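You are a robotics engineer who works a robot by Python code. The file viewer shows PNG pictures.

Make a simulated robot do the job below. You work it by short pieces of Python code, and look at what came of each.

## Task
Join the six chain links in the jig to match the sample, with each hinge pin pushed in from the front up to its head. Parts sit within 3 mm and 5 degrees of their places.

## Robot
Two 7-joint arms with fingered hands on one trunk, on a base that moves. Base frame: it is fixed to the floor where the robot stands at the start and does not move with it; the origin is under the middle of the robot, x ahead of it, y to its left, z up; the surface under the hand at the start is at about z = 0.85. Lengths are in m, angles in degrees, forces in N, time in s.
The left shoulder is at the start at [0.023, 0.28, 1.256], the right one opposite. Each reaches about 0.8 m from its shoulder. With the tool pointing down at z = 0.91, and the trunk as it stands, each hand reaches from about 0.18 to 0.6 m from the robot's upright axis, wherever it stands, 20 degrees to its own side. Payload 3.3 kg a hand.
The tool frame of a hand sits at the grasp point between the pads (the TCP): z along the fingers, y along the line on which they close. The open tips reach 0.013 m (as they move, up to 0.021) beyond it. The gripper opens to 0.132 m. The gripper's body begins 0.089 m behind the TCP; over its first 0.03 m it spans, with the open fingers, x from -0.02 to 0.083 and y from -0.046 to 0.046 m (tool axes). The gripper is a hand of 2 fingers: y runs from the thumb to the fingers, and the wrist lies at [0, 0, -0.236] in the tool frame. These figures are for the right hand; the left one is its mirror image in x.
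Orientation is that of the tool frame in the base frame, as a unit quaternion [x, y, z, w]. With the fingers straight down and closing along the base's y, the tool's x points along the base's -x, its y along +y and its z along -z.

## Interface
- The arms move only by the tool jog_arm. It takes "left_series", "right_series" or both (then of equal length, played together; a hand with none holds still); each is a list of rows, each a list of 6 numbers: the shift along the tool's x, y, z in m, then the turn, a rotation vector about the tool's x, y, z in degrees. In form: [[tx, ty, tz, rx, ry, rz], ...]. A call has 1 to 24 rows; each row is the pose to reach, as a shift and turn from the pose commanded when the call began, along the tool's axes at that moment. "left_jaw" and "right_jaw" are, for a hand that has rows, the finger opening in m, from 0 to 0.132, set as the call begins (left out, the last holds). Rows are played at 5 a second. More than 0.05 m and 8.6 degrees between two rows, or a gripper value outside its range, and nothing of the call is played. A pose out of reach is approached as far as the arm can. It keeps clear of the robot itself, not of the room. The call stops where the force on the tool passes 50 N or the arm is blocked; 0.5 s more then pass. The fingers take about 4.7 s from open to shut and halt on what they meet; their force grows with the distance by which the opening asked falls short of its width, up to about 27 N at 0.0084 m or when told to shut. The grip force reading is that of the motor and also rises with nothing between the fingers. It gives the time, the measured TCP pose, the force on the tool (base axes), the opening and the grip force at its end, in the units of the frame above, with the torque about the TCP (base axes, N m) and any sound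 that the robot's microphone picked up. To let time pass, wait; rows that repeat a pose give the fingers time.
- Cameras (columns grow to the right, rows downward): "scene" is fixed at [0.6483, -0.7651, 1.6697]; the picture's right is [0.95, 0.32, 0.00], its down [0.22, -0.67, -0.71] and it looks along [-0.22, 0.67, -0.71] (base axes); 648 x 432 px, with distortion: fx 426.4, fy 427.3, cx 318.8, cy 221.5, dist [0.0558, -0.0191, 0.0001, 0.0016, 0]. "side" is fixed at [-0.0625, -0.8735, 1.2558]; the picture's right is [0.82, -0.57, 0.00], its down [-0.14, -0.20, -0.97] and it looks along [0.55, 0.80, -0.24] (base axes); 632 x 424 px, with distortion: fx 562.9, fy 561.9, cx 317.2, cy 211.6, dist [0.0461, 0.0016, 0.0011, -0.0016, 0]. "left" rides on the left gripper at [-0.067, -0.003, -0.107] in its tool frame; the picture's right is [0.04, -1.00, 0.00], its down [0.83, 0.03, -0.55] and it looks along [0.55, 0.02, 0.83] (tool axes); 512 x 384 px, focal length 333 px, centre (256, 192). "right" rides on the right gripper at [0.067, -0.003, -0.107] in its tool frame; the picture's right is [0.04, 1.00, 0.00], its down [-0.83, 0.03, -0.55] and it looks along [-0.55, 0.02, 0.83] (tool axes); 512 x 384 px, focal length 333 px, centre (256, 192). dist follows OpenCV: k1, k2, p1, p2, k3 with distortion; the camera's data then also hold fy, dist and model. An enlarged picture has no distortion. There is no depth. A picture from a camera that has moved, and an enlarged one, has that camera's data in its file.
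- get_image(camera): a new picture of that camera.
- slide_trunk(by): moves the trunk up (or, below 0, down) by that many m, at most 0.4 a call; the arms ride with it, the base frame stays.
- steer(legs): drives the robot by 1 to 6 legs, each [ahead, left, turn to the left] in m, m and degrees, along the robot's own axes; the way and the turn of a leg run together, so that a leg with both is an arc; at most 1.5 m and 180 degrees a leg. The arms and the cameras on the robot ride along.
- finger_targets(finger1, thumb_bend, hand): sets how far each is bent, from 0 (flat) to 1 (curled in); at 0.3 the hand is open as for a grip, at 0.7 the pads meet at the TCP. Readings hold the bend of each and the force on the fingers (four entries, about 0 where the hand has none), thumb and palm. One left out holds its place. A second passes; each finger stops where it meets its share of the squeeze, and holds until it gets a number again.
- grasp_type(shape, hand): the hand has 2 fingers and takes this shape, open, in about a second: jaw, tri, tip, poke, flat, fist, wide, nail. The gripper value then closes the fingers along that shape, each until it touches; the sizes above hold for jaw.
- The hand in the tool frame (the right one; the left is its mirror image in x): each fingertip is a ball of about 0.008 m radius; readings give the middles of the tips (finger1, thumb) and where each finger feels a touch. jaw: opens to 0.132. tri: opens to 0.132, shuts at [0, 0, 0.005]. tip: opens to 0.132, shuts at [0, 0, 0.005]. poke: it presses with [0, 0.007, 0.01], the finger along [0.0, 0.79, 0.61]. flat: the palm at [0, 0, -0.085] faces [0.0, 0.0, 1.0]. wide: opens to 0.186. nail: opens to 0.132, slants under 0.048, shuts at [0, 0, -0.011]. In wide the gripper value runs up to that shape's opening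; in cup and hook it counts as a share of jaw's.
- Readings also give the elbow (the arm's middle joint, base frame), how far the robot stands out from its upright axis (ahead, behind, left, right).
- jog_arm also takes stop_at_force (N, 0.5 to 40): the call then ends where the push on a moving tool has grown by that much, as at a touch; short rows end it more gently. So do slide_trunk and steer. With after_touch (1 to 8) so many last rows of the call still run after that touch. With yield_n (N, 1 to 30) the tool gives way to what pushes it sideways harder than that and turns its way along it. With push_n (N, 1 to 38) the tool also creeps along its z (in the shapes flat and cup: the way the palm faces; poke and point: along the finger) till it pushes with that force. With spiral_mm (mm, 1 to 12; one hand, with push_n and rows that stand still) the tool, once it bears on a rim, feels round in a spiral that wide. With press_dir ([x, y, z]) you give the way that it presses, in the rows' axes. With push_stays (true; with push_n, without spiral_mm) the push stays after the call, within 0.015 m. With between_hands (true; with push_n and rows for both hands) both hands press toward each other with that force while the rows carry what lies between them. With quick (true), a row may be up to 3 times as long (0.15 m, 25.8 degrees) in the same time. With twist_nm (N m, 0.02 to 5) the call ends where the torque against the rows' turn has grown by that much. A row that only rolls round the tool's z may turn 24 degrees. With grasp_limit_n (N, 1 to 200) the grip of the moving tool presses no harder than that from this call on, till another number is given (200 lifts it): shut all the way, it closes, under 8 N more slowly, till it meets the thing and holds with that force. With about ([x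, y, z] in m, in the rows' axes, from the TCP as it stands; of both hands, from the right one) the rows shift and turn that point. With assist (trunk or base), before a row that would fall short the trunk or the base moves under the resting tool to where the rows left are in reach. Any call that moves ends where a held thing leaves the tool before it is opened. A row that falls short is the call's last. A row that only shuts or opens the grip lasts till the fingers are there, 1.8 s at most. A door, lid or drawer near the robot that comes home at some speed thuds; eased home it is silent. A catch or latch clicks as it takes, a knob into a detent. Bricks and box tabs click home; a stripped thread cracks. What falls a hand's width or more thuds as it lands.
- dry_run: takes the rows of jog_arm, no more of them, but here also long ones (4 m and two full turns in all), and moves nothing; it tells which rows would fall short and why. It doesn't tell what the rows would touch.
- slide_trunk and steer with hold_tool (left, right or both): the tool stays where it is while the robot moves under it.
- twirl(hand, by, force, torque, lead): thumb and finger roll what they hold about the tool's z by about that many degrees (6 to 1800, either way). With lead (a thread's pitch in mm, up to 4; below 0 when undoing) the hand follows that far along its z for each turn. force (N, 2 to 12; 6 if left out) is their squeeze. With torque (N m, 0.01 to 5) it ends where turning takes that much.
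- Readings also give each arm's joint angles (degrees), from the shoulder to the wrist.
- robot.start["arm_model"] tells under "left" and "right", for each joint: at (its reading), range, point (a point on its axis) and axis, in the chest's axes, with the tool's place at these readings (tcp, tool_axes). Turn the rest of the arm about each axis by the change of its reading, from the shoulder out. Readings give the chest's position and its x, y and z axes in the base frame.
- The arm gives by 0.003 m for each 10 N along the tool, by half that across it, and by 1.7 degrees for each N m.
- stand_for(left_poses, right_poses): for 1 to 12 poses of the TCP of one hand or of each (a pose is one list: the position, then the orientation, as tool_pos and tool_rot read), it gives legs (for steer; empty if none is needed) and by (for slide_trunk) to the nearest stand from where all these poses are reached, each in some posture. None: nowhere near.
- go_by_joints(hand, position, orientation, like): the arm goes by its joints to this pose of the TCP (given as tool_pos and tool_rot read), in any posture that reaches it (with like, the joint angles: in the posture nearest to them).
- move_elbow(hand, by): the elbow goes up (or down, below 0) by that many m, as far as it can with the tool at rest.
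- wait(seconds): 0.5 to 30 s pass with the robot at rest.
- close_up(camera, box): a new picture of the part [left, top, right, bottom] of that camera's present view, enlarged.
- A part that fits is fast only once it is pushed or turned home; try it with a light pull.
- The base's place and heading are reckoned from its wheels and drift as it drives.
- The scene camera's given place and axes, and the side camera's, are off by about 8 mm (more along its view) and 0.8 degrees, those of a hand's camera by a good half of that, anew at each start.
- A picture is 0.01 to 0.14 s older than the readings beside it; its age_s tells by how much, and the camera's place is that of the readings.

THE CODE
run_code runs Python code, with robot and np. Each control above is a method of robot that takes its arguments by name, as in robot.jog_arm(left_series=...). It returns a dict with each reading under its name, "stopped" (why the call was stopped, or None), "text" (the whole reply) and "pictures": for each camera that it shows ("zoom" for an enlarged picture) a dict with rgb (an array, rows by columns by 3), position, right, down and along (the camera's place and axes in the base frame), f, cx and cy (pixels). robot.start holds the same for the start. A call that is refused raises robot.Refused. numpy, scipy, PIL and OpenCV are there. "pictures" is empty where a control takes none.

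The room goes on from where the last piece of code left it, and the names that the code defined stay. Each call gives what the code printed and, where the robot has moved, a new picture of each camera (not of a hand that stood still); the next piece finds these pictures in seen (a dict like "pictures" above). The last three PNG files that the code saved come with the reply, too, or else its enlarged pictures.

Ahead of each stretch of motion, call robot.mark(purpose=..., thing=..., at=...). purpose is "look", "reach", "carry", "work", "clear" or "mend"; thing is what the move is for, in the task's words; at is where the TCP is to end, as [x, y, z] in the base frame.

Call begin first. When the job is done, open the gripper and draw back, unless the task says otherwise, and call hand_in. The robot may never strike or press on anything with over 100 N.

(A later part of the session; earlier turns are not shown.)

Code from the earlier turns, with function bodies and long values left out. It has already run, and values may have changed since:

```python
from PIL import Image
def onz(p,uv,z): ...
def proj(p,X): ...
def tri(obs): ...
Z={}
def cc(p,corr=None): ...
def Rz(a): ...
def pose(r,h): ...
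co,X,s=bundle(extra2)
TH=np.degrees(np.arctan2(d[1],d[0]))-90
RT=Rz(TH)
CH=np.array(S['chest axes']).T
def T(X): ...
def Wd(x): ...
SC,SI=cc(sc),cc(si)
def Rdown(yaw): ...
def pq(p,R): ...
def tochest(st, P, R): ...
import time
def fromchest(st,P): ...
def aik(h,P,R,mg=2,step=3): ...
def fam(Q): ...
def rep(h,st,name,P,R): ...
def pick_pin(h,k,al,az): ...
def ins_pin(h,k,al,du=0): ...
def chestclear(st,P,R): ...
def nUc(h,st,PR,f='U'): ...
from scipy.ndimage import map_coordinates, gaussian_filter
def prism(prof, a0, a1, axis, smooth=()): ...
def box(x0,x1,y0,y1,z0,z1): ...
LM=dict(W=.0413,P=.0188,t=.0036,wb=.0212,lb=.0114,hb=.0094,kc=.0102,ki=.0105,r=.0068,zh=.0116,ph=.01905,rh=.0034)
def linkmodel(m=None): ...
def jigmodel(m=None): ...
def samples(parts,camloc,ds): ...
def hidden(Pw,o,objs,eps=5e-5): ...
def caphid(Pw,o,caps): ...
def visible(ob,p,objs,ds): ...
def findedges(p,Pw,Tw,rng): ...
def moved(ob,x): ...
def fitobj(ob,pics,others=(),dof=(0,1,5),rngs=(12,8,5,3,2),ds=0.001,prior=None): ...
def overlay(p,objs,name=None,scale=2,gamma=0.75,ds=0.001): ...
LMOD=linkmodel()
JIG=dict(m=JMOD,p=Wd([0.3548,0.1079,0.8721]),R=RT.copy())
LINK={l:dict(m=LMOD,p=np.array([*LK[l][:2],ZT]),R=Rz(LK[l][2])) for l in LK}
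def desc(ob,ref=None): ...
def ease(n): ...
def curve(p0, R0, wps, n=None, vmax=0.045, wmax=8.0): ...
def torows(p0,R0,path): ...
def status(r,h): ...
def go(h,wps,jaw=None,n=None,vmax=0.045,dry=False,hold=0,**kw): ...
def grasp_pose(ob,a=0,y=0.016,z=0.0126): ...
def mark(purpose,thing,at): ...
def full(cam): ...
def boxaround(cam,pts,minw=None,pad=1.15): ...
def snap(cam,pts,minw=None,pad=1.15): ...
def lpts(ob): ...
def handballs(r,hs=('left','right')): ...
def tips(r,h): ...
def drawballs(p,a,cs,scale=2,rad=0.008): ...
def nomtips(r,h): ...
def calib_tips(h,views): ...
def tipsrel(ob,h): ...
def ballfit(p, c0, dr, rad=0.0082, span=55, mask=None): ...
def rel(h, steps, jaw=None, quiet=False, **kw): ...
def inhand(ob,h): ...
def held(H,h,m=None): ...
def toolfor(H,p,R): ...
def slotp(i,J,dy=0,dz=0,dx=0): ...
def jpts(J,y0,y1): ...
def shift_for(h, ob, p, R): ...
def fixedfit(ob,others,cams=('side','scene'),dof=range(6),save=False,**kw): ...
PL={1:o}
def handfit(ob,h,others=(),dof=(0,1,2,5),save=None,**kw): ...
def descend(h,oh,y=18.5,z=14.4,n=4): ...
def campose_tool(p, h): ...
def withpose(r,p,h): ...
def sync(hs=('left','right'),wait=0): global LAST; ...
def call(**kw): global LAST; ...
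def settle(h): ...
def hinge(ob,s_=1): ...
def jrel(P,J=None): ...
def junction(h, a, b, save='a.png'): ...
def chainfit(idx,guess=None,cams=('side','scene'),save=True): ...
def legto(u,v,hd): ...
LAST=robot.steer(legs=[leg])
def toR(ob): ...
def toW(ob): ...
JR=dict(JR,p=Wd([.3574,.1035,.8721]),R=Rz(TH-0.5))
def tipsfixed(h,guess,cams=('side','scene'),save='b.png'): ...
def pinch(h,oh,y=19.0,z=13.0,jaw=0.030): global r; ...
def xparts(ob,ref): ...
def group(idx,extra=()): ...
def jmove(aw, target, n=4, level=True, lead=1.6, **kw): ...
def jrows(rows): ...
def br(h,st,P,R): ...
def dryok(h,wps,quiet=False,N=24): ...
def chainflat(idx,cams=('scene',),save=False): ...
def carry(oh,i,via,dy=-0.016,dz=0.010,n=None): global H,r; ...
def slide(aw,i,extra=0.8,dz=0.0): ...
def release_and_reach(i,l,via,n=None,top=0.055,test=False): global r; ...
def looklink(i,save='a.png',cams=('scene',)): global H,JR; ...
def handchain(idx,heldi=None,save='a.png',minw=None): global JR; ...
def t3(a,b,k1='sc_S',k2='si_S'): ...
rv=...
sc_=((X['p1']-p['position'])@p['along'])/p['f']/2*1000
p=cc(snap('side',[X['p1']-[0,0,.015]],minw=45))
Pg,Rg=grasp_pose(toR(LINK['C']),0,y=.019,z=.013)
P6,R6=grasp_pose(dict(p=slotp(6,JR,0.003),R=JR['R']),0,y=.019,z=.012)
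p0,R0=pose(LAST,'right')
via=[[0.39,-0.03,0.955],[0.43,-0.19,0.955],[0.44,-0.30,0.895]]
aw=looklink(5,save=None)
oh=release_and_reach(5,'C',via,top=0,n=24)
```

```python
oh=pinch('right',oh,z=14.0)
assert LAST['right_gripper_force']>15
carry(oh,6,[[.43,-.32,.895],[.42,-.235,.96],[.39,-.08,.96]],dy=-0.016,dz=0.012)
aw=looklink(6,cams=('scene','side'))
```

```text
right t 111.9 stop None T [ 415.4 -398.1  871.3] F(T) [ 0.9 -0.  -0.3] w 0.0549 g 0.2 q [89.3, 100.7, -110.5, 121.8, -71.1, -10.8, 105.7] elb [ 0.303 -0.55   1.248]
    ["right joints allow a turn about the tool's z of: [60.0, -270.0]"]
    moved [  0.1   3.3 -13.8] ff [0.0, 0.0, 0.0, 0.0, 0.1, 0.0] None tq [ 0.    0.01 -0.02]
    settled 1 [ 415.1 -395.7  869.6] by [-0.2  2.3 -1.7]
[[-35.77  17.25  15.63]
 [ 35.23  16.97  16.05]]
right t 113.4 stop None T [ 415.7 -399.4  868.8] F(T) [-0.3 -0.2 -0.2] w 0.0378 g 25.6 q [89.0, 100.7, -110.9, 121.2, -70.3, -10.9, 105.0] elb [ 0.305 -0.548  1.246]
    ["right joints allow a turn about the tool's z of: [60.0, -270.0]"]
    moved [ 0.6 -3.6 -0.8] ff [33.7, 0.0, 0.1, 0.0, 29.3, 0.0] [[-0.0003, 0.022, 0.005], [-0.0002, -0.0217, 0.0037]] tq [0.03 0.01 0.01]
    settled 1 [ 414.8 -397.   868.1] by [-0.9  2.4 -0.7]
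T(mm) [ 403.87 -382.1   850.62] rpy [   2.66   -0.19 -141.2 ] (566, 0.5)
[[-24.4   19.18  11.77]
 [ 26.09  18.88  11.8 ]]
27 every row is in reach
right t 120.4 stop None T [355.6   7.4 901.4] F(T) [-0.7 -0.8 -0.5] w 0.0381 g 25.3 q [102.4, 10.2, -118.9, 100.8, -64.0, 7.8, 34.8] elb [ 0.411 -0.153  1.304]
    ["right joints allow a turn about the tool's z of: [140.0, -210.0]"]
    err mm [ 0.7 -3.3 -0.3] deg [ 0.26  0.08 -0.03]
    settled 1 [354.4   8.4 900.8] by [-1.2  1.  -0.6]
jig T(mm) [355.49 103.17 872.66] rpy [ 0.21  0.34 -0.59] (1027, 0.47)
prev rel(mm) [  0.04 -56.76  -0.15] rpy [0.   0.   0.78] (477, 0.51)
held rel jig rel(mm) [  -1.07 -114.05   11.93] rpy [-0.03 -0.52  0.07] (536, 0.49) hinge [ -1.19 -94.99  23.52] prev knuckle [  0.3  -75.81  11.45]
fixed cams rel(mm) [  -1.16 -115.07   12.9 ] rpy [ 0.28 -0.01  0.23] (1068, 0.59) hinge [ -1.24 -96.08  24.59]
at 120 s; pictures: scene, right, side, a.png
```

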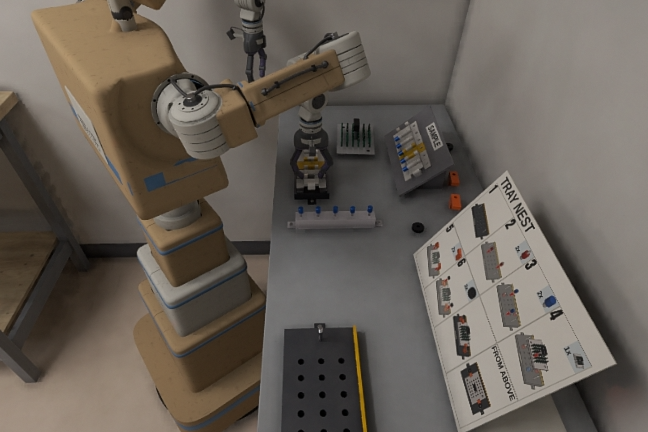

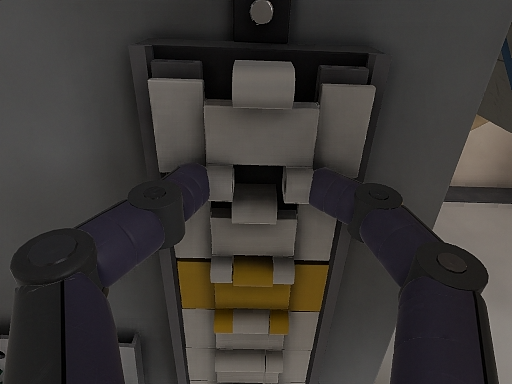

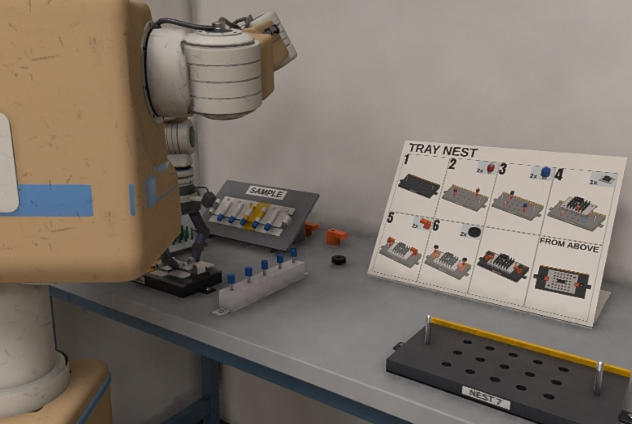

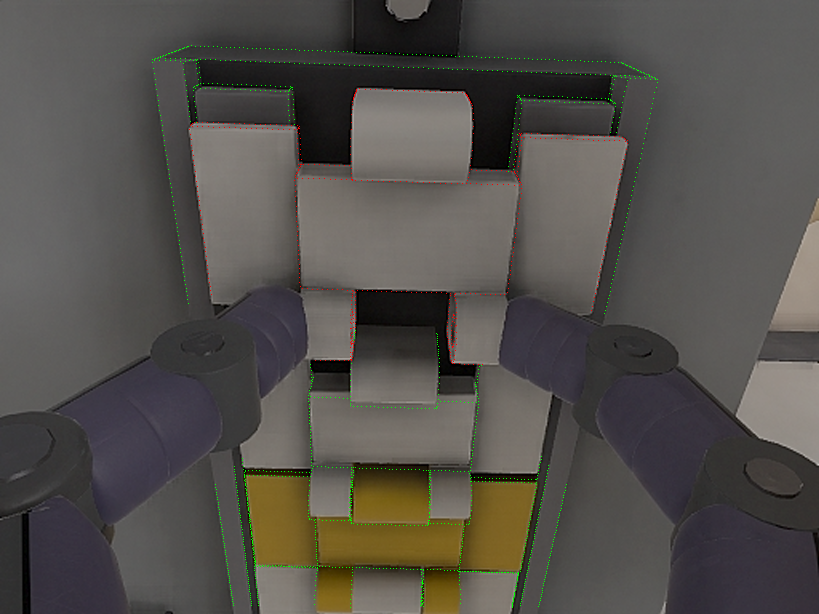

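```python
PL[6]=aw; handchain([3,4,5,6],save=None); handchain([3,4,5,6],save=None); del PL[6]
aw=looklink(6,save=None,cams=None)
k=jrel(hinge(PL[5],-1))
r=jmove(aw,[k[0],k[1]-15.5,11.6+7.3],n=4)
aw=looklink(6,cams=('scene','side'))
```

```text
3 rel(mm) [-0.03 21.06 -0.15] rpy [ 0.    0.   -0.31] (508, 0.28)
4 rel(mm) [ -0.35 -16.46  -0.15] rpy [0.   0.   0.24] (633, 0.5)
5 rel(mm) [  0.16 -56.92  -0.15] rpy [0.   0.   0.53] (559, 0.53)
6 rel(mm) [  -1.07 -114.09   11.93] rpy [-0.03 -0.52  0.13] (870, 0.51)
3 rel(mm) [-0.08 20.99 -0.15] rpy [ 0.    0.   -0.29] (513, 0.29)
4 rel(mm) [ -0.39 -16.52  -0.15] rpy [0.   0.   0.23] (632, 0.51)
5 rel(mm) [  0.17 -56.98  -0.15] rpy [0.   0.   0.52] (551, 0.52)
6 rel(mm) [  -1.06 -114.15   11.93] rpy [-0.03 -0.52  0.14] (871, 0.51)
jig T(mm) [355.54 103.2  872.75] rpy [ 0.26  0.2  -0.62] (1063, 0.46)
prev rel(mm) [  0.11 -56.85  -0.15] rpy [0.   0.   0.69] (468, 0.62)
held rel jig rel(mm) [  -1.03 -114.07   11.94] rpy [-0.1  -0.37  0.1 ] (536, 0.48) hinge [ -1.14 -95.    23.5 ] prev knuckle [  0.34 -75.9   11.45]
move [ 1.55  3.58 -4.61] [ 0.11  0.37 -0.1 ]
right t 121.5 stop None T [357.   11.5 897.8] F(T) [-0.4 -1.3 -1.3] w 0.0381 g 25.5 q [101.8, 9.6, -119.2, 99.3, -63.7, 7.9, 34.1] elb [ 0.408 -0.149  1.297]
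    ["right joints allow a turn about the tool's z of: [140.0, -210.0]"]
    moved [ 2.6  3.1 -3. ] ff [34.3, 0.1, 0.0, 0.1, 28.3, 0.0] [[0.0009, 0.0222, 0.005], [-0.0001, -0.0227, 0.0043]] tq [ 0.04  0.02 -0.02]
    settled 1 [356.6  10.9 896.8] by [-0.4 -0.5 -1. ]
jig T(mm) [356.21 102.52 872.82] rpy [ 0.5   0.12 -0.63] (1121, 0.38)
prev rel(mm) [  0.09 -56.87  -0.15] rpy [0.  0.  0.7] (431, 0.38)
held rel jig rel(mm) [   0.51 -110.75    8.12] rpy [-0.1  -0.22  0.13] (584, 0.51) hinge [  0.42 -91.68  19.69] prev knuckle [  0.32 -75.92  11.45]
fixed cams rel(mm) [   0.66 -111.49    8.73] rpy [ 0.28 -0.03  0.27] (1097, 0.6) hinge [  0.56 -92.5   20.43]
at 122 s; pictures: scene, right, side, a.png
```

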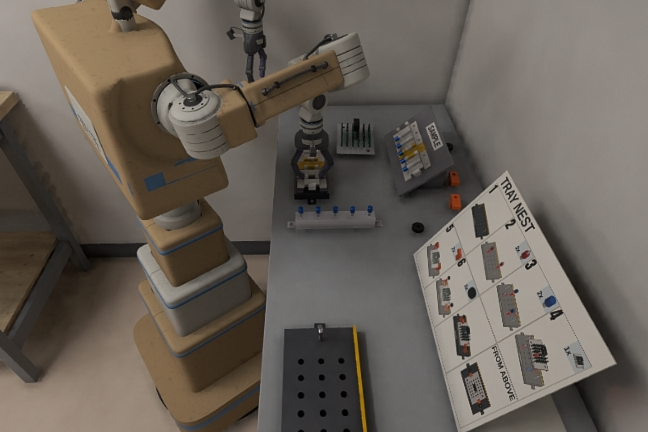

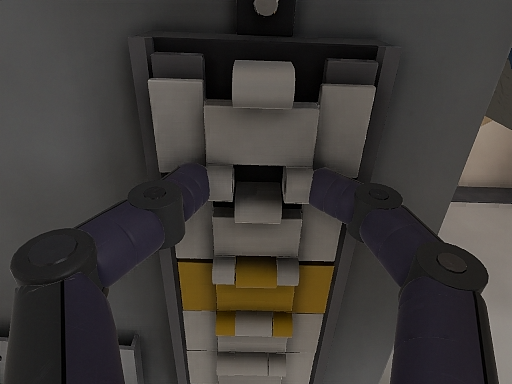

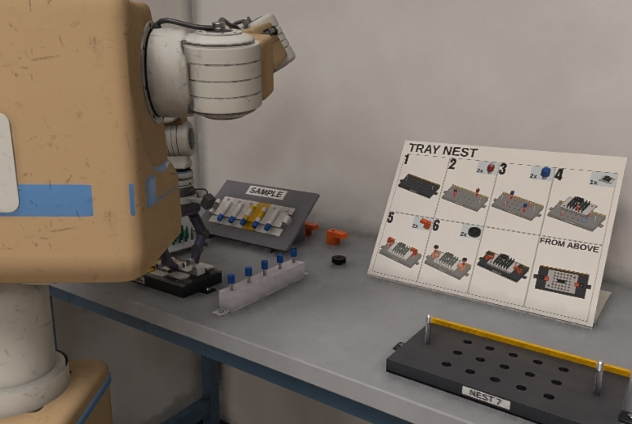

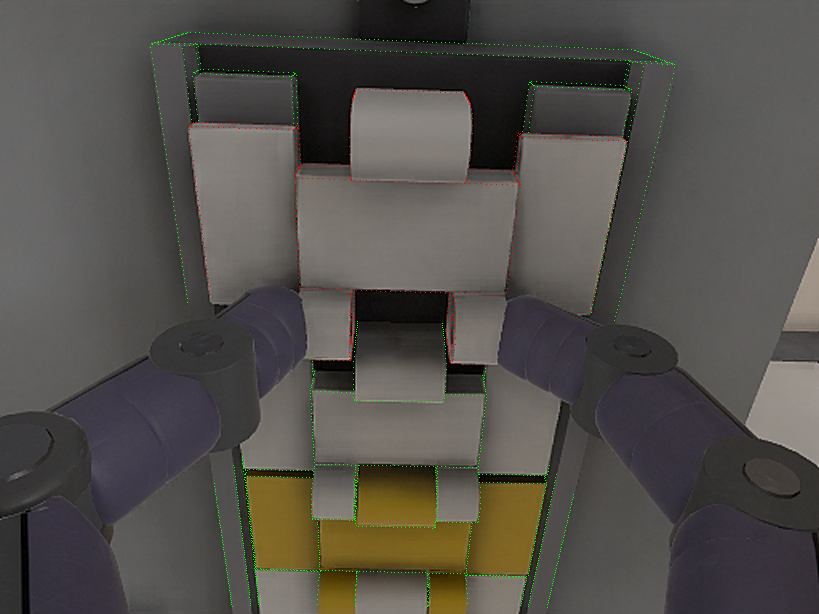

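```python
r=rel('right',jrows([[-0.2,y,-1.1] for y in (1.5,4,8,12,16,18.8)]),stop_at_force=4); settle('right')
PL[5]=dict(PL[5],p=PL[5]['p']+RT@[0,.0015,0])
aw=looklink(6,cams=('scene','side'))
PL[6]=aw; handchain([3,4,5,6],save=None); del PL[6]
```

```text
right t 123.2 stop None T [355.9  29.9 896. ] F(T) [-0.7  0.1 -0.4] w 0.0374 g 24.0 q [101.3, 6.3, -118.9, 94.2, -64.0, 9.8, 32.7] elb [ 0.402 -0.137  1.294]
    ["right joints allow a turn about the tool's z of: [140.0, -210.0]"]
    moved [-0.7 19.  -0.8] ff [36.9, 0.0, 0.0, 0.1, 27.0, 0.0] [[-0.0002, 0.0234, 0.0061], [-0.0001, -0.021, 0.0036]] tq [-0.01 -0.01 -0.01]
    settled 1 [356.1  30.1 896.5] by [0.1 0.2 0.5]
jig T(mm) [356.15 103.33 872.12] rpy [ 0.09  0.15 -0.72] (734, 0.5)
prev rel(mm) [ -0.09 -55.52  -0.15] rpy [0.   0.   0.43] (216, 0.39)
held rel jig rel(mm) [ -0.27 -92.55   7.72] rpy [ 1.02 -0.39  0.08] (566, 0.66) hinge [ -0.38 -73.71  19.65] prev knuckle [  0.06 -74.57  11.45]
fixed cams rel(mm) [ -0.28 -93.01   8.38] rpy [ 0.04 -0.27  0.23] (1011, 0.54) hinge [ -0.42 -73.97  19.99]
3 rel(mm) [-0.11 20.92 -0.15] rpy [0.   0.   0.07] (557, 0.39)
4 rel(mm) [ -0.34 -17.58  -0.15] rpy [0.   0.   0.35] (548, 0.47)
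5 rel(mm) [  0.01 -55.57  -0.15] rpy [0.   0.   0.19] (366, 0.55)
6 rel(mm) [ -0.32 -92.55   7.72] rpy [ 1.02 -0.39  0.21] (861, 0.53)
at 123 s; pictures: scene, right, side, a.png
```

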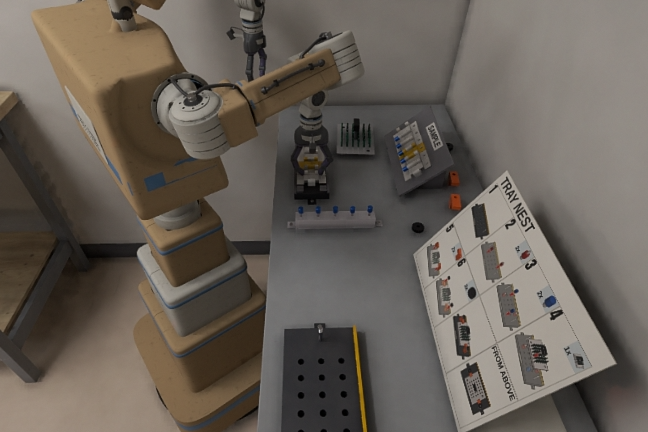

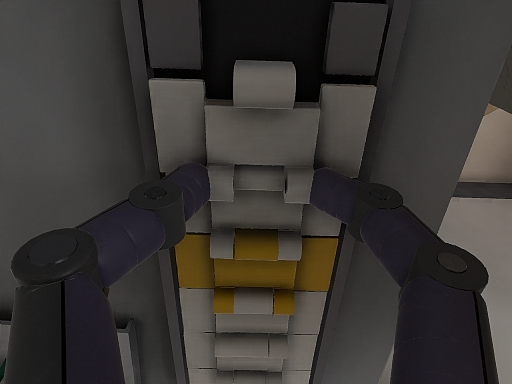

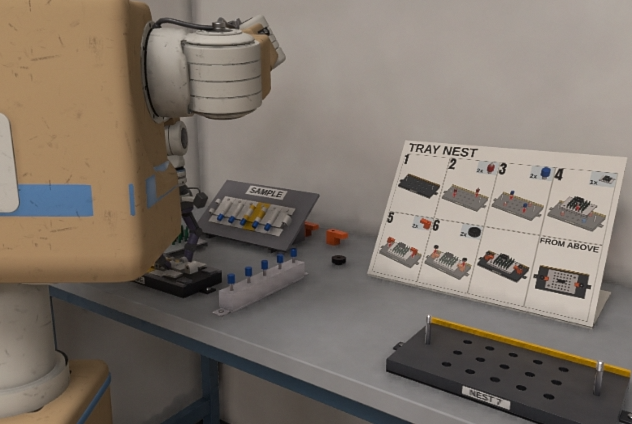

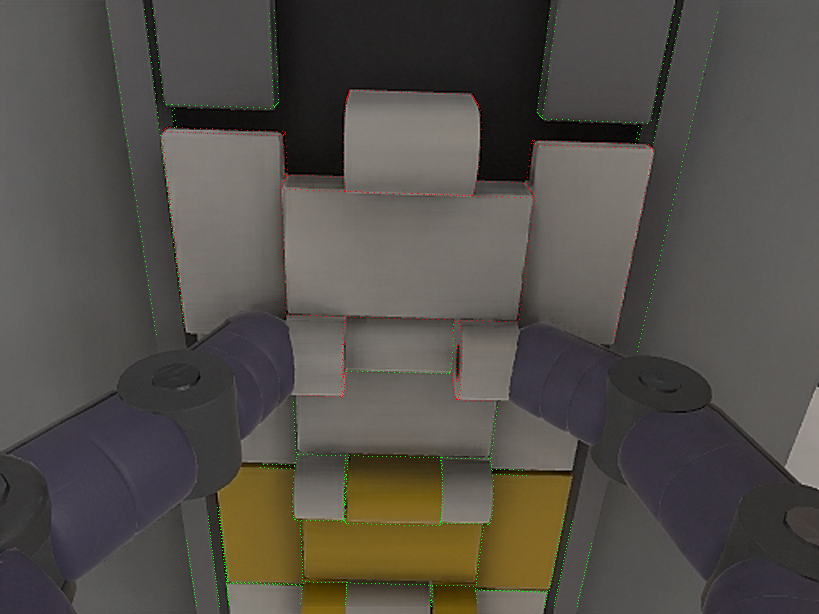

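```python
def knstep(p,ob,show=False):
    # ob: the link with the double knuckles (pose in the picture's frame). Returns y of the centre knuckle minus y of the double knuckles, mm
    o=ob['R'].T@(np.array(p['position'])-ob['p']); c=np.array([LM['ph'],LM['zh']]); d=o[1:]-c; L=np.linalg.norm(d); a0=np.arctan2(d[1],d[0]); da=np.arccos(LM['r']/L)
    a=a0-da if d[0]<0 else a0+da
    n=np.array([np.cos(a),np.sin(a)]); s_=np.arange(-.0022,.00221,.00002)
    g=gaussian_filter(p['rgb'].astype(float),(0.6,0.6,0)); res=[]
    for x0,x1 in((-.019,-.012),(-.009,-.002),(.002,.009),(.012,.019)):
        xs=np.linspace(x0,x1,25); yz=c+(LM['r']+s_)[:,None]*n
        P=np.stack([np.broadcast_to(xs[:,None],(25,len(s_))),np.broadcast_to(yz[:,0],(25,len(s_))),np.broadcast_to(yz[:,1],(25,len(s_)))],-1).reshape(-1,3)
        uv=proj(p,P@ob['R'].T+ob['p']); I=np.stack([map_coordinates(g[...,k],[uv[:,1],uv[:,0]],order=1).reshape(25,-1).mean(0) for k in range(3)],-1)
        G=np.linalg.norm(gaussian_filter(I,(4,0),order=(1,0)),axis=1); res.append(s_[G.argmax()]*1000/n[0])
    return np.round([res[1]-res[0],res[2]-res[3]],2)
def joints(cam,ks,name='a.png'):
    ims=[]
    for k in ks:
        ob=toR(PL[k+1]) if cam=='right' else PL[k+1]
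        p=cc(snap(cam,[hinge(ob)+ob['R'][:,0]*s_ for s_ in(-.026,.026)],minw=30)); print('joint',k,knstep(p,ob)); a=overlay(p,[],None,scale=1,gamma=.6); h=a.shape[0]; ims.append(a[h//2-110:h//2+110])
    Image.fromarray(np.vstack(ims)).save(name)
joints('right',[2,3,4])
```

```text
joint 2 [-0.55 -0.63]
joint 3 [-0.09 -0.13]
joint 4 [0.54 0.49]
at 123 s; pictures: a.png
```

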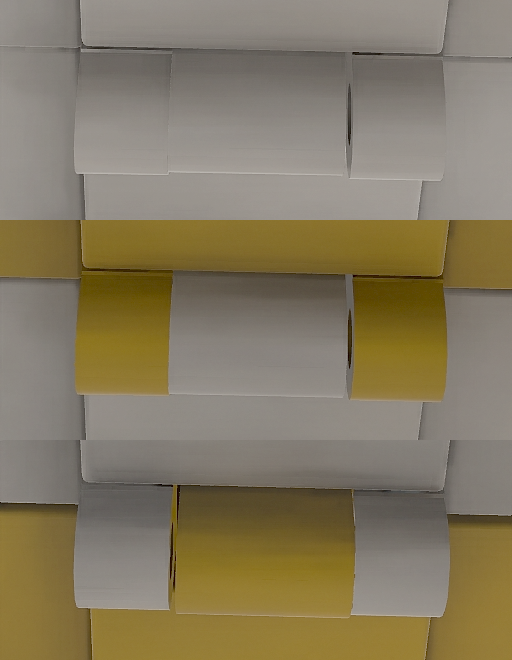

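```python
r=rel('right',jrows([[0.3,-0.7,-1.5],[0.3,-0.7,-4.5],[0.3,-0.7,-7],[0.3,-0.7,-8.1]]),stop_at_force=5); settle('right')
aw=looklink(6,cams=('scene','side'),save=None); PL[6]=aw
joints('right',[3,4,5])
```

```text
right t 124.3 stop None T [356.4  30.2 890.2] F(T) [-0.2 -0.7  2.6] w 0.0374 g 24.0 q [100.1, 6.1, -119.4, 93.6, -63.5, 8.9, 32.4] elb [ 0.402 -0.134  1.292]
    ["right joints allow a turn about the tool's z of: [150.0, -210.0]"]
    moved [ 0.3  0.2 -6.3] ff [38.9, 0.0, 0.1, 0.0, 27.6, 0.0] [[0.0005, 0.0222, 0.0062], [-0.0002, -0.0205, 0.0041]] tq [0.02 0.03 0.01]
    settled 1 [356.2  29.4 889. ] by [-0.1 -0.8 -1.2]
jig T(mm) [356.45 103.32 872.74] rpy [ 0.06 -0.04 -0.65] (829, 0.48)
prev rel(mm) [ -0.24 -55.93  -0.15] rpy [0.   0.   0.63] (200, 0.39)
held rel jig rel(mm) [ -0.51 -93.17  -0.36] rpy [ 0.23 -0.31  0.22] (498, 0.48) hinge [ -0.65 -74.16  11.32] prev knuckle [ -0.03 -74.98  11.45]
fixed cams rel(mm) [ -0.5  -93.5    0.41] rpy [ 0.02 -0.42  0.14] (843, 0.41) hinge [ -0.63 -74.45  12.02]
joint 3 [-0.07 -0.07]
joint 4 [0.22 0.42]
joint 5 [-0.24 -0.28]
at 124 s; pictures: scene, right, side, a.png
```

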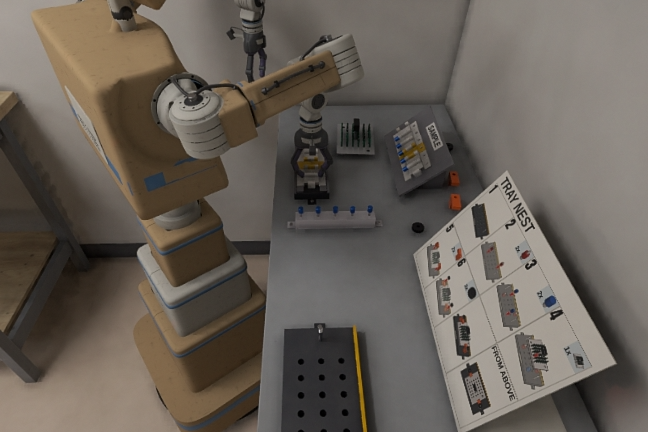

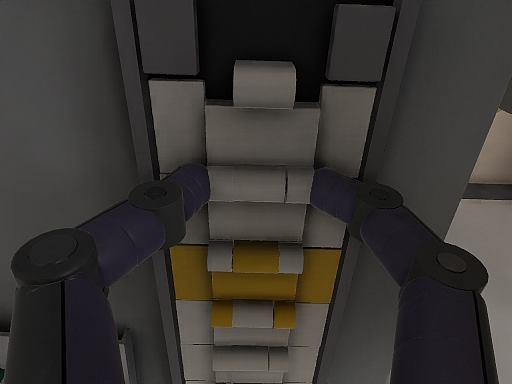

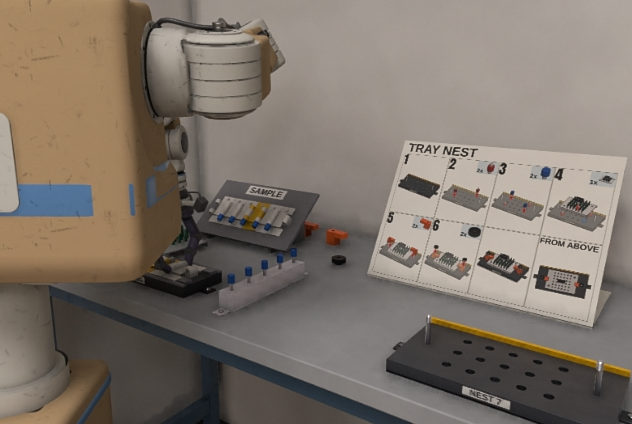

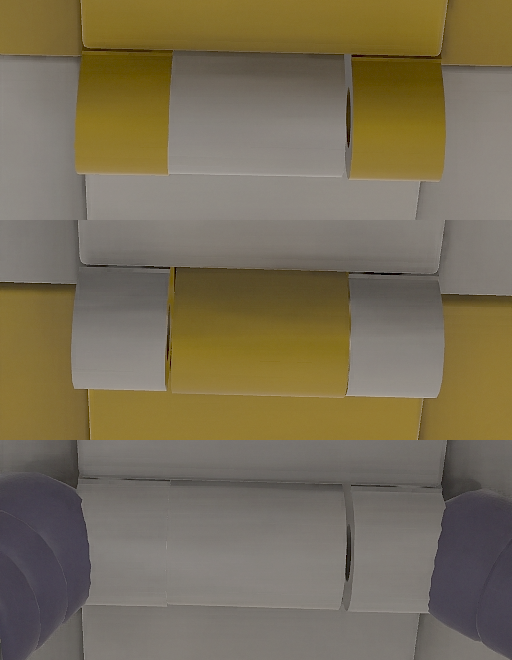

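```python
def nOK(st,PR):
    if chestclear(st,*PR)<0.115: return 0
    Q,E=aik('right',*tochest(st,*PR),mg=3); return int(((Q[:,2]<-60)&(Q[:,1]>-10)&(Q[:,1]<76)&(Q[:,0]>20)&(Q[:,3]>30)).sum())
def sidevis(st):
    o=np.array(SI['position']); d=9
    for P in (Wd([0.29,0.185,0.885]),):
        for s_ in np.linspace(0.3,0.9,25):
            p=tochest(st,o+(P-o)*s_,np.eye(3))[0]; d=min(d,np.max(np.abs(p-[0,0,0])-[.15,.2,.285]))
    return round(d,3)
print(sidevis((0,0,-TH,0)),sidevis((-0.0216,-0.0771,35,0)))
t0=time.time()
for al in (25,35,45):
  res=[]
  for u in (-0.3,-0.27,-0.24,-0.21,-0.18,-0.15,-0.12):
   for v in (-0.11,-0.08,-0.05,-0.03):
    for hd in (25,30,35,40,45,50):
      c,s_=np.cos(np.radians(hd)),np.sin(np.radians(hd))
      if v+.273*s_+.368*c>0.42 or v+.42*s_+.23*c>0.40: continue
      for dz in (-0.04,0,0.04,0.08):
        st=(u,v,hd,dz)
        si_=[nOK(st,ins_pin('right',k,al,du)) for k in (1,5) for du in(-0.01,0.045)]
        if min(si_)==0: continue
        b=[max((nOK(st,pick_pin('right',k,al,az)),az) for az in (-60,-90,-120,-150,180)) for k in (1,3,5)]
        res.append((min(min(si_),min(b)[0]),st,si_,b,sidevis(st)))
  print('alpha',al)
  for r_ in sorted(res,reverse=True)[:10]: print('  ',r_)
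print(time.time()-t0)
```

```text
-0.042 -0.062
alpha 25
   (11, (-0.27, -0.05, 40, 0), [21, 16, 35, 45], [(14, -60), (16, -90), (11, -150)], np.float64(0.09))
   (11, (-0.27, -0.05, 40, -0.04), [32, 28, 17, 39], [(12, -60), (15, -90), (11, -150)], np.float64(0.09))
   (11, (-0.27, -0.08, 45, 0), [19, 12, 30, 44], [(14, -60), (15, -90), (11, -120)], np.float64(0.087))
   (11, (-0.3, -0.08, 45, -0.04), [29, 19, 28, 43], [(11, -60), (12, -90), (11, -150)], np.float64(0.108))
   (10, (-0.3, -0.08, 50, 0), [33, 21, 34, 45], [(12, -60), (15, -90), (10, -150)], np.float64(0.12))
   (10, (-0.3, -0.11, 50, -0.04), [29, 15, 22, 37], [(10, -60), (14, -90), (10, -150)], np.float64(0.106))
   (9, (-0.27, -0.08, 50, 0.04), [21, 12, 37, 46], [(9, 180), (13, -90), (14, -120)], np.float64(0.097))
   (8, (-0.3, -0.08, 50, -0.04), [42, 35, 9, 33], [(8, -60), (13, -90), (10, -150)], np.float64(0.12))
   (7, (-0.27, -0.11, 50, 0), [19, 7, 21, 44], [(11, -60), (12, -90), (14, -120)], np.float64(0.085))
   (6, (-0.27, -0.05, 35, -0.04), [11, 6, 29, 44], [(14, -60), (14, -120), (10, -150)], np.float64(0.081))
alpha 35
   (15, (-0.24, -0.05, 40, 0), [32, 27, 24, 33], [(16, -60), (16, -90), (15, -120)], np.float64(0.071))
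   (15, (-0.24, -0.05, 35, -0.04), [18, 17, 15, 30], [(16, -60), (19, -90), (17, -120)], np.float64(0.064))
   (15, (-0.27, -0.05, 40, 0), [29, 21, 30, 45], [(17, -60), (20, -90), (15, -120)], np.float64(0.09))
   (15, (-0.27, -0.08, 45, 0), [29, 19, 24, 34], [(16, -60), (17, -90), (15, -120)], np.float64(0.087))
   (15, (-0.3, -0.08, 50, 0), [39, 26, 22, 29], [(15, -60), (18, -90), (15, -120)], np.float64(0.12))
   (14, (-0.24, -0.05, 40, 0.04), [19, 14, 38, 47], [(19, -60), (19, -90), (16, -120)], np.float64(0.071))
   (12, (-0.21, -0.08, 45, 0.04), [17, 16, 28, 38], [(12, 180), (17, -60), (16, -90)], np.float64(0.044))
   (12, (-0.27, -0.05, 40, -0.04), [38, 31, 12, 26], [(14, -60), (19, -90), (16, -120)], np.float64(0.09))
   (12, (-0.27, -0.08, 45, -0.04), [37, 31, 12, 22], [(13, -60), (15, -90), (14, -120)], np.float64(0.087))
   (12, (-0.27, -0.08, 40, -0.04), [19, 12, 17, 30], [(16, -60), (20, -90), (16, -120)], np.float64(0.075))
alpha 45
   (17, (-0.24, -0.05, 40, 0.04), [26, 17, 28, 29], [(25, -60), (25, -90), (17, -120)], np.float64(0.071))
   (15, (-0.21, -0.08, 45, 0.04), [26, 22, 20, 25], [(15, -60), (25, -60), (17, -90)], np.float64(0.044))
   (14, (-0.24, -0.05, 40, 0), [35, 26, 15, 26], [(21, -60), (19, -90), (14, -120)], np.float64(0.071))
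   (13, (-0.18, -0.08, 45, 0.08), [13, 13, 30, 36], [(16, -60), (33, -60), (27, -90)], np.float64(0.034))
   (13, (-0.24, -0.05, 35, -0.04), [13, 18, 14, 31], [(20, -60), (23, -90), (16, -120)], np.float64(0.064))
   (13, (-0.24, -0.08, 45, 0.04), [25, 14, 26, 25], [(23, -60), (17, -90), (13, -120)], np.float64(0.065))
   (13, (-0.27, -0.05, 40, 0), [31, 13, 23, 28], [(20, -60), (24, -90), (19, -120)], np.float64(0.09))
   (12, (-0.21, -0.05, 40, 0.04), [27, 24, 24, 28], [(21, -60), (17, -90), (12, -120)], np.float64(0.049))
   (11, (-0.21, -0.05, 35, 0), [13, 11, 13, 26], [(22, -60), (19, -90), (14, -120)], np.float64(0.041))
   (11, (-0.27, -0.08, 45, 0), [33, 11, 19, 27], [(22, -60), (21, -90), (15, -120)], np.float64(0.087))
2.653796911239624
at 124 s; pictures: none, as the robot has not moved
```

```python
al=30
for st in [(-0.26,-0.07,43,0),(-0.28,-0.07,44,0)]:
    print(st,[nOK(st,ins_pin('right',k,al,du)) for k in (1,3,5) for du in(-0.01,0.045)])
    for k in range(1,6): print('  pin',k,{az:nOK(st,pick_pin('right',k,al,az)) for az in(-45,-60,-90,-120,-135,-150,-180)})
    rep('right',st,'ins1',*ins_pin('right',1,al)); rep('right',st,'ins5',*ins_pin('right',5,al))
    for k,az in((1,-120),(3,-120),(5,-135)): rep('right',st,'pick%d'%k,*pick_pin('right',k,al,az))
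    # express the poses relative to the present stand and ask the robot
    now=(-0.0216,-0.0771,35,0); ps=[]
    for P,R in [ins_pin('right',k,al,du) for k in(1,5) for du in(-0.01,0.05)]+[pick_pin('right',k,al,-125) for k in(1,3,5)]:
        Pc,Rc=tochest(st,P,R); ps.append(pq(Wd(fromchest(now,Pc)),Rz(now[2]+TH)@CH@Rc))
    print(robot.stand_for(right_poses=ps)['text'])
Image.new('RGB',(8,8)).save('a.png')
```

```text
(-0.26, -0.07, 43, 0) [25, 19, 45, 45, 29, 42]
  pin 1 {-45: 13, -60: 15, -90: 0, -120: 0, -135: 0, -150: 2, -180: 8}
  pin 2 {-45: 4, -60: 15, -90: 8, -120: 0, -135: 0, -150: 3, -180: 9}
  pin 3 {-45: 0, -60: 1, -90: 16, -120: 3, -135: 3, -150: 7, -180: 10}
  pin 4 {-45: 0, -60: 0, -90: 12, -120: 11, -135: 9, -150: 8, -180: 9}
  pin 5 {-45: 0, -60: 0, -90: 0, -120: 16, -135: 11, -150: 10, -180: 8}
right ins1 {'U': 33}
       U [  68.  -19. -104.   22.  -61.  -62.  -98.] [ 0.041 -0.006  1.149]
       U [ 47. -18. -72.  26.  59. -68. 140.] [ 0.014 -0.039  1.079]
right ins5 {'D': 7, 'U': 31}
       U [  39.   22.  -61.   94.  -58. -110. -120.] [ 0.139 -0.201  1.045]
       U [  60.   26. -110.   97.   32. -107. -170.] [ 0.185 -0.182  1.108]
       D [  36.   19.  -54.   91.  -70. -113. -114.] [ 0.126 -0.194  1.036]
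       D [ 11. -15. -27.  89.  80. -26.  72.] [-0.058 -0.147  0.988]
right pick1 {'I': 13, 'D': 26, 'X': 20, 'U': 2}
       U [ 78.  87. -99. 113. -40. -12.   3.] [ 0.175 -0.443  1.243]
       U [ 110.   86. -133.  113.  -37.  -11.    4.] [ 0.178 -0.44   1.253]
       D [  34.  -12.   66.  114.  -13. -113. -158.] [ 0.043 -0.121  1.02 ]
       D [-47.  98.  20. 114. -31. -10.   6.] [ 0.183 -0.432  1.272]
right pick3 {'I': 12, 'D': 54, 'X': 20, 'U': 8}
       U [ 59.  77. -70.  86. -49.  -1. -11.] [ 0.197 -0.406  1.216]
       U [ 112.   73. -142.   89.  -28.    6.    2.] [ 0.209 -0.389  1.274]
       D [  53.    6.   87.   78.  -79. -112. -110.] [ 0.152 -0.15   1.081]
       D [ 51.  76. -59.  86. -52.  -2. -13.] [ 0.195 -0.406  1.207]
right pick5 {'I': 8, 'D': 47, 'U': 12}
       U [ 64.  62. -65.  57. -55.  -4. -15.] [ 0.221 -0.34   1.197]
       U [ 103.   59. -143.   66.  -22.   14.   19.] [ 0.232 -0.324  1.27 ]
       D [ 42.  40.  20.  48. -70. -55. -58.] [ 0.198 -0.293  1.112]
       D [ 83.  17. 100.  49.  68. -28. 114.] [ 0.218 -0.161  1.218]
legs: [[0.075, 0.075, 0.0]]
by: 0.0
(-0.28, -0.07, 44, 0) [28, 17, 45, 44, 30, 45]
  pin 1 {-45: 13, -60: 15, -90: 0, -120: 0, -135: 0, -150: 0, -180: 8}
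  pin 2 {-45: 0, -60: 10, -90: 12, -120: 0, -135: 0, -150: 2, -180: 10}
  pin 3 {-45: 0, -60: 0, -90: 19, -120: 6, -135: 3, -150: 8, -180: 10}
  pin 4 {-45: 0, -60: 0, -90: 6, -120: 12, -135: 9, -150: 9, -180: 8}
  pin 5 {-45: 0, -60: 0, -90: 0, -120: 12, -135: 13, -150: 10, -180: 7}
right ins1 {'U': 34}
       U [  69.  -20. -111.   17.  -61.  -54.  -96.] [ 0.019 -0.     1.15 ]
       U [ 48. -18. -65.  24.  59. -62. 137.] [-0.002 -0.033  1.082]
right ins5 {'D': 12, 'U': 36}
       U [  40.   25.  -61.   93.  -58. -107. -119.] [ 0.132 -0.201  1.054]
       U [  67.   18. -132.   87.   80. -112.  160.] [ 0.16  -0.135  1.125]
       D [  36.   18.  -48.   87.  -82. -113. -106.] [ 0.108 -0.184  1.037]
       D [ 13. -11. -26.  87.  80. -29.  73.] [-0.057 -0.147  0.987]
right pick1 {'I': 13, 'D': 32, 'X': 21, 'U': 2}
       U [ 77.  87. -97. 109. -40.  -9.   1.] [ 0.161 -0.436  1.243]
       U [ 110.   86. -133.  109.  -37.   -8.    2.] [ 0.164 -0.433  1.253]
       D [  40.  -10.   75.  110.  -28. -113. -151.] [ 0.05  -0.107  1.037]
       D [-47.  98.  19. 110. -31.  -7.   4.] [ 0.169 -0.425  1.272]
right pick3 {'I': 12, 'D': 56, 'X': 20, 'U': 9}
       U [ 54.  75. -62.  80. -52.   1. -16.] [ 0.184 -0.394  1.209]
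       U [ 110.   72. -140.   84.  -28.   10.    1.] [ 0.196 -0.378  1.271]
       D [  51.   12.   84.   70.  -82. -109. -103.] [ 0.147 -0.172  1.081]
       D [ 48.  74. -52.  79. -55.  -1. -18.] [ 0.182 -0.393  1.2  ]
right pick5 {'I': 7, 'D': 41, 'U': 13}
       U [ 68.  60. -68.  46. -55.  -0. -19.] [ 0.21  -0.317  1.201]
       U [ 101.   57. -145.   59.  -19.   20.   21.] [ 0.218 -0.306  1.265]
       D [ 46.  42.  18.  40. -64. -54. -66.] [ 0.19  -0.285  1.127]
       D [ 64.  58. -58.  44. -58.  -4. -24.] [ 0.209 -0.315  1.193]
legs: [[0.15, 0.075, 0.0]]
by: 0.0
at 124 s; pictures: scene, side, a.png
```

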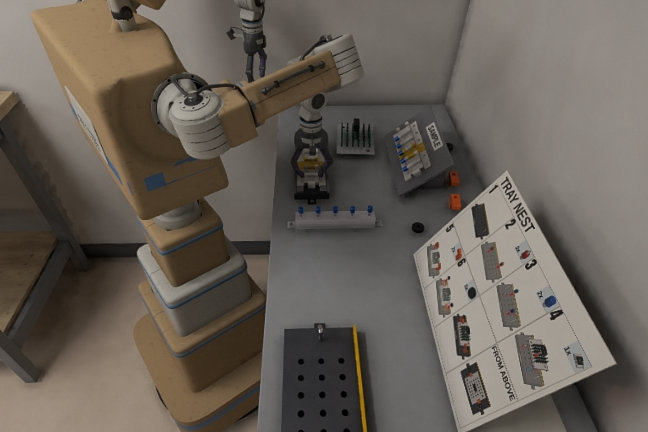

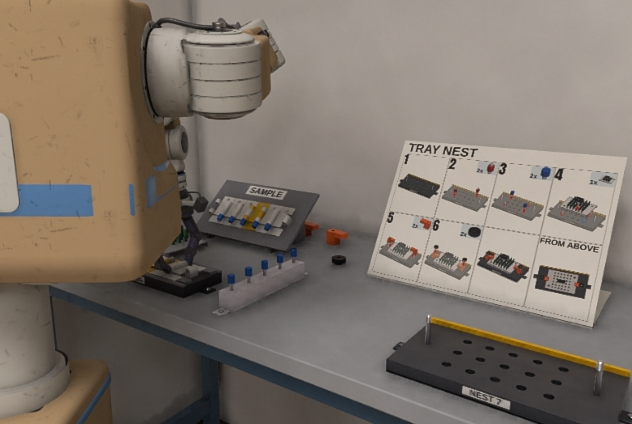

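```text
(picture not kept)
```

```python
def sf(st,PRs):
    ps=[]
    for P,R in PRs:
        Pc,Rc=tochest(st,P,R); ps.append(pq(Wd(fromchest(now,Pc)),Rz(now[2]+TH)@CH@Rc))
    r=robot.stand_for(right_poses=ps); return (r['legs'],r['by'])
t0=time.time()
st=(-0.26,-0.07,43,0)
for n,PR in [(('ins',k,du),ins_pin('right',k,al,du)) for k in(1,3,5) for du in(-0.01,0.05)]+[(('pick',k),pick_pin('right',k,al,az)) for k,az in((1,-60),(3,-90),(5,-130))]:
    print(n,sf(st,[PR]))
for st in [(-0.26,-0.07,43,-0.06),(-0.24,-0.06,45,-0.04),(-0.26,-0.07,50,-0.04),(-0.26,-0.08,55,0),(-0.22,-0.06,42,0)]:
    print(st,sf(st,[ins_pin('right',k,al,du) for k in(1,5) for du in(-0.005,0.05)]))
print(time.time()-t0)
Image.new('RGB',(8,8)).save('a.png')
```

```text
('ins', 1, -0.01) ([[0.075, 0.075, 0.0]], 0.0)
('ins', 1, 0.05) ([[0.075, 0.0, 0.0]], -0.1)
('ins', 3, -0.01) ([[0.0, 0.075, 0.0]], 0.0)
('ins', 3, 0.05) ([], -0.1)
('ins', 5, -0.01) ([], 0.0)
('ins', 5, 0.05) ([], 0.0)
('pick', 1) ([], -0.1)
('pick', 3) ([[0.0, -0.075, 0.0]], 0.0)
('pick', 5) ([[0.075, 0.0, 0.0]], 0.0)
(-0.26, -0.07, 43, -0.06) ([[0.0, 0.075, 0.0], [0.0, 0.0, 15.0]], 0.0)
(-0.24, -0.06, 45, -0.04) ([[0.0, 0.075, 0.0], [0.0, 0.0, 15.0]], 0.0)
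(-0.26, -0.07, 50, -0.04) ([[0.075, 0.075, 0.0]], 0.0)
(-0.26, -0.08, 55, 0) ([[0.0, 0.075, 0.0]], -0.1)
(-0.22, -0.06, 42, 0) ([[0.075, 0.075, 0.0]], 0.0)
7.150399923324585
at 124 s; pictures: scene, side, a.png
```

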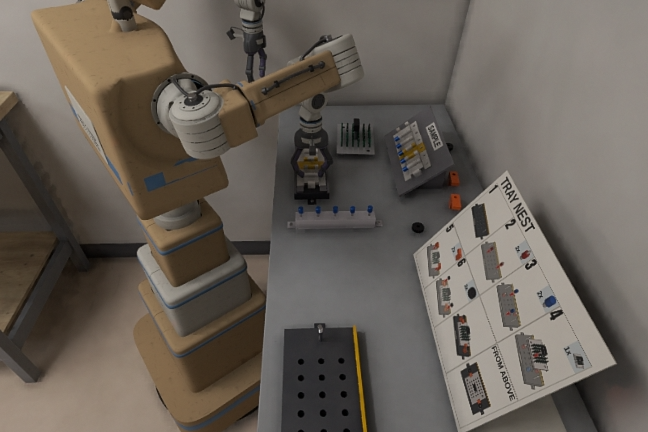

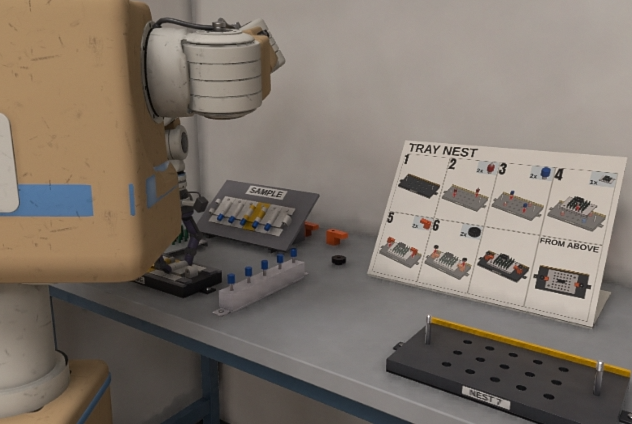

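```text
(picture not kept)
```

```python
def good(h,st,PR):
    if chestclear(st,*PR)<0.115: return np.zeros((0,7))
    Q,E=aik(h,*tochest(st,*PR),mg=7); return Q[(Q[:,2]<70)&(Q[:,1]>-3)&(Q[:,1]<76)&(Q[:,3]>48)&(Q[:,3]<132)]
al=30; t0=time.time()
for h,us,vs,hds,azs in (('left',(-0.3,-0.25,-0.2,-0.15,-0.1,-0.05),(-0.45,-0.4,-0.35,-0.3,-0.25,-0.2,-0.15,-0.1),(-40,-30,-20,-10,0,10,20),(90,120,135,150,180)),
                        ('right',(-0.3,-0.26,-0.22,-0.18),(-0.08,-0.04,0,0.04),(30,40,50),(-45,-60,-90,-120,-150,180))):
  res=[]
  for u in us:
   for v in vs:
    for hd in hds:
      for dz in (-0.08,0,0.08):
        st=(u,v,hd,dz)
        si_=[len(good(h,st,ins_pin(h,k,al,du))) for k in (1,5) for du in(-0.01,0.05)]
        if min(si_)==0: continue
        b=[max((len(good(h,st,pick_pin(h,k,al,az))),az) for az in azs) for k in (1,3,5)]
        res.append((min(min(si_),min(b)[0]),st,si_,b,float(sidevis(st))))
  print(h)
  for r_ in sorted(res,reverse=True)[:16 if h=='left' else 10]: print('  ',r_)
print(time.time()-t0)
```

```text
left
   (31, (-0.1, -0.4, -10, 0.08), [34, 31, 41, 35], [(67, 180), (42, 180), (36, 135)], -0.093)
   (30, (-0.1, -0.35, 0, 0), [34, 30, 39, 32], [(47, 180), (66, 180), (33, 180)], -0.138)
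   (30, (-0.1, -0.35, -10, 0.08), [35, 30, 35, 35], [(63, 180), (48, 180), (32, 180)], -0.077)
   (30, (-0.15, -0.35, -20, 0.08), [31, 30, 34, 32], [(65, 180), (47, 180), (45, 135)], -0.086)
   (29, (-0.15, -0.3, -20, 0.08), [36, 29, 29, 31], [(62, 180), (51, 180), (36, 180)], -0.069)
   (29, (-0.15, -0.4, -10, 0.08), [31, 29, 36, 29], [(51, 180), (47, 120), (30, 180)], -0.096)
   (28, (-0.1, -0.4, 0, 0), [32, 28, 34, 31], [(43, 180), (58, 180), (36, 180)], -0.138)
   (28, (-0.15, -0.3, -10, 0), [28, 30, 34, 30], [(50, 180), (64, 180), (37, 180)], -0.083)
   (27, (-0.2, -0.35, -20, 0.08), [31, 27, 34, 27], [(58, 180), (55, 120), (27, 180)], -0.062)
   (26, (-0.05, -0.35, 0, 0), [26, 33, 41, 38], [(30, 150), (50, 180), (51, 180)], -0.12)
   (26, (-0.05, -0.45, 10, 0), [28, 26, 33, 34], [(38, 180), (34, 180), (29, 180)], -0.123)
   (26, (-0.1, -0.3, 0, 0), [35, 32, 35, 30], [(50, 180), (65, 180), (26, 180)], -0.123)
   (26, (-0.15, -0.4, -20, 0.08), [32, 31, 39, 34], [(26, 180), (44, 180), (47, 150)], -0.096)
   (26, (-0.2, -0.4, -20, 0.08), [30, 26, 35, 28], [(44, 180), (61, 135), (32, 180)], -0.079)
   (25, (-0.05, -0.4, 10, 0), [29, 29, 36, 34], [(43, 180), (41, 180), (25, 180)], -0.124)
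   (25, (-0.1, -0.45, 0, 0), [29, 25, 35, 32], [(38, 180), (51, 180), (40, 180)], -0.138)
right
   (27, (-0.3, -0.04, 50, 0), [39, 31, 27, 38], [(45, 180), (56, 180), (50, 180)], 0.141)
   (21, (-0.3, 0, 40, 0), [37, 21, 35, 43], [(60, 180), (63, 180), (37, 180)], 0.131)
   (8, (-0.26, -0.04, 40, 0), [15, 8, 20, 37], [(50, 180), (62, 180), (51, 180)], 0.083)
   (1, (-0.3, 0.04, 30, -0.08), [38, 31, 29, 39], [(11, -90), (62, 180), (1, 180)], 0.128)
   (0, (-0.3, 0.04, 30, 0), [27, 10, 39, 38], [(63, 180), (56, 180), (0, 180)], 0.128)
   (0, (-0.3, 0, 30, -0.08), [17, 9, 29, 40], [(13, -90), (62, 180), (0, 180)], 0.113)
4.529878854751587
at 124 s; pictures: none, as the robot has not moved
```

```python
for st in [(-0.29,-0.025,50,0),(-0.28,-0.025,52,-0.03),(-0.27,-0.025,55,0),(-0.29,-0.01,55,0),(-0.26,-0.01,50,0)]:
    print(st,sf(st,[ins_pin('right',k,al,du) for k in(1,5) for du in(-0.005,0.05)]),sf(st,[pick_pin('right',k,al,180) for k in(1,3,5)]),
      [len(good('right',st,ins_pin('right',k,al,du))) for k in (1,5) for du in(-0.01,0.05)],[[len(good('right',st,pick_pin('right',k,al,az))) for az in(-135,-160,180)] for k in (1,3,5)])
st=(-0.28,-0.02,52,0)
for k in(1,5): 
    Q=good('right',st,ins_pin('right',k,al)); print('ins',k,Q[::max(1,len(Q)//5)].round(0))
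for k in(1,5): 
    Q=good('right',st,pick_pin('right',k,al,180)); print('pick',k,Q[::max(1,len(Q)//6)].round(0))
for Pp in ([0.31,0.22,1.05],[0.30,0.17,1.05],[0.30,0.17,1.12]):
    Q,E=aik('left',*tochest((0,0,-TH,0),np.array(Pp),Rdown(215))); F=fam(Q); print(Pp,[fromchest(st,e).round(3) for e in E[F=='U'][[0,-1]]],fromchest(st,tochest((0,0,-TH,0),np.array(Pp),np.eye(3))[0]))
print('bench',[T(onz(SC,np.array(a)/2,z)).round(3) for a,z in (((30,185),0.75),((30,185),0.85),((170,540),0),((70,762),0))])
p=full('left'); print('wall by left cam',T(onz(cc(p),(313,40),0)),T(onz(cc(p),(308,5),0)))
Image.new('RGB',(8,8)).save('a.png')
```

```text
(-0.29, -0.025, 50, 0) ([[0.075, 0.0, 0.0]], 0.0) ([], -0.1) [39, 40, 0, 37] [[9, 28, 39], [17, 47, 54], [38, 46, 52]]
(-0.28, -0.025, 52, -0.03) ([[0.0, 0.075, 0.0]], 0.0) ([], 0.0) [6, 38, 0, 32] [[5, 2, 26], [7, 39, 50], [26, 51, 56]]
(-0.27, -0.025, 55, 0) ([], 0.0) ([], 0.0) [10, 38, 0, 37] [[6, 22, 7], [9, 38, 47], [19, 51, 57]]
(-0.29, -0.01, 55, 0) ([], 0.0) ([], 0.0) [21, 39, 0, 43] [[6, 25, 32], [9, 35, 49], [13, 47, 49]]
(-0.26, -0.01, 50, 0) ([], 0.0) ([], 0.0) [18, 39, 0, 37] [[7, 24, 32], [14, 42, 53], [26, 52, 56]]
ins 1 [[  47.   13.  -56.   68.  -77. -107. -101.]
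 [  47.   17.  -62.   76.  -56. -105. -118.]
 [  48.   21.  -69.   80.  -35. -104. -133.]
 [  50.   23.  -77.   83.  -14. -103. -147.]
 [  52.   23.  -86.   83.    7. -103. -161.]
 [  57.   15. -109.   71.   70. -106.  154.]]
ins 5 []
pick 1 [[   5.   -2.   52.  129.  -23. -100.  -69.]
 [  -1.    3.   44.  129.   -8. -100.  -73.]
 [  -6.    8.   36.  129.    7. -100.  -77.]
 [ -10.   15.   28.  129.   22. -100.  -81.]
 [ -13.   22.   20.  128.   37. -100.  -84.]
 [ -15.   30.   13.  128.   52. -101.  -88.]
 [ -15.   39.    4.  127.   67. -103.  -91.]]
pick 5 [[  19.   50.   23.   71.  -71.  -63.    3.]
 [  21.   32.   43.   78.  -47.  -82.  -39.]
 [  21.   27.   43.   82.  -23.  -85.  -63.]
 [  22.   24.   40.   83.    1.  -85.  -83.]
 [  25.   23.   36.   82.   25.  -84. -105.]
 [  31.   22.   34.   77.   49.  -82. -128.]
 [  19.   57.   12.   71.  -71.  -55.   12.]]
[0.31, 0.22, 1.05] [array([-0.453,  0.437,  1.368]), array([-0.437,  0.352,  1.478])] [-0.2625  0.3597  1.05  ]
[0.3, 0.17, 1.05] [array([-0.406,  0.426,  1.368]), array([-0.394,  0.31 ,  1.494])] [-0.2293  0.3211  1.05  ]
[0.3, 0.17, 1.12] [array([-0.425,  0.402,  1.421]), array([-0.43 ,  0.271,  1.524])] [-0.2293  0.3211  1.12  ]
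bench [array([-0.873,  0.767,  0.75 ]), array([-0.74,  0.58,  0.85]), array([-0.748,  0.42 ,  0.   ]), array([-0.74 , -0.134, -0.   ])]
wall by left cam [0.3599 0.4863 0.    ] [0.2627 0.4996 0.    ]
at 124 s; pictures: scene, side, a.png
```

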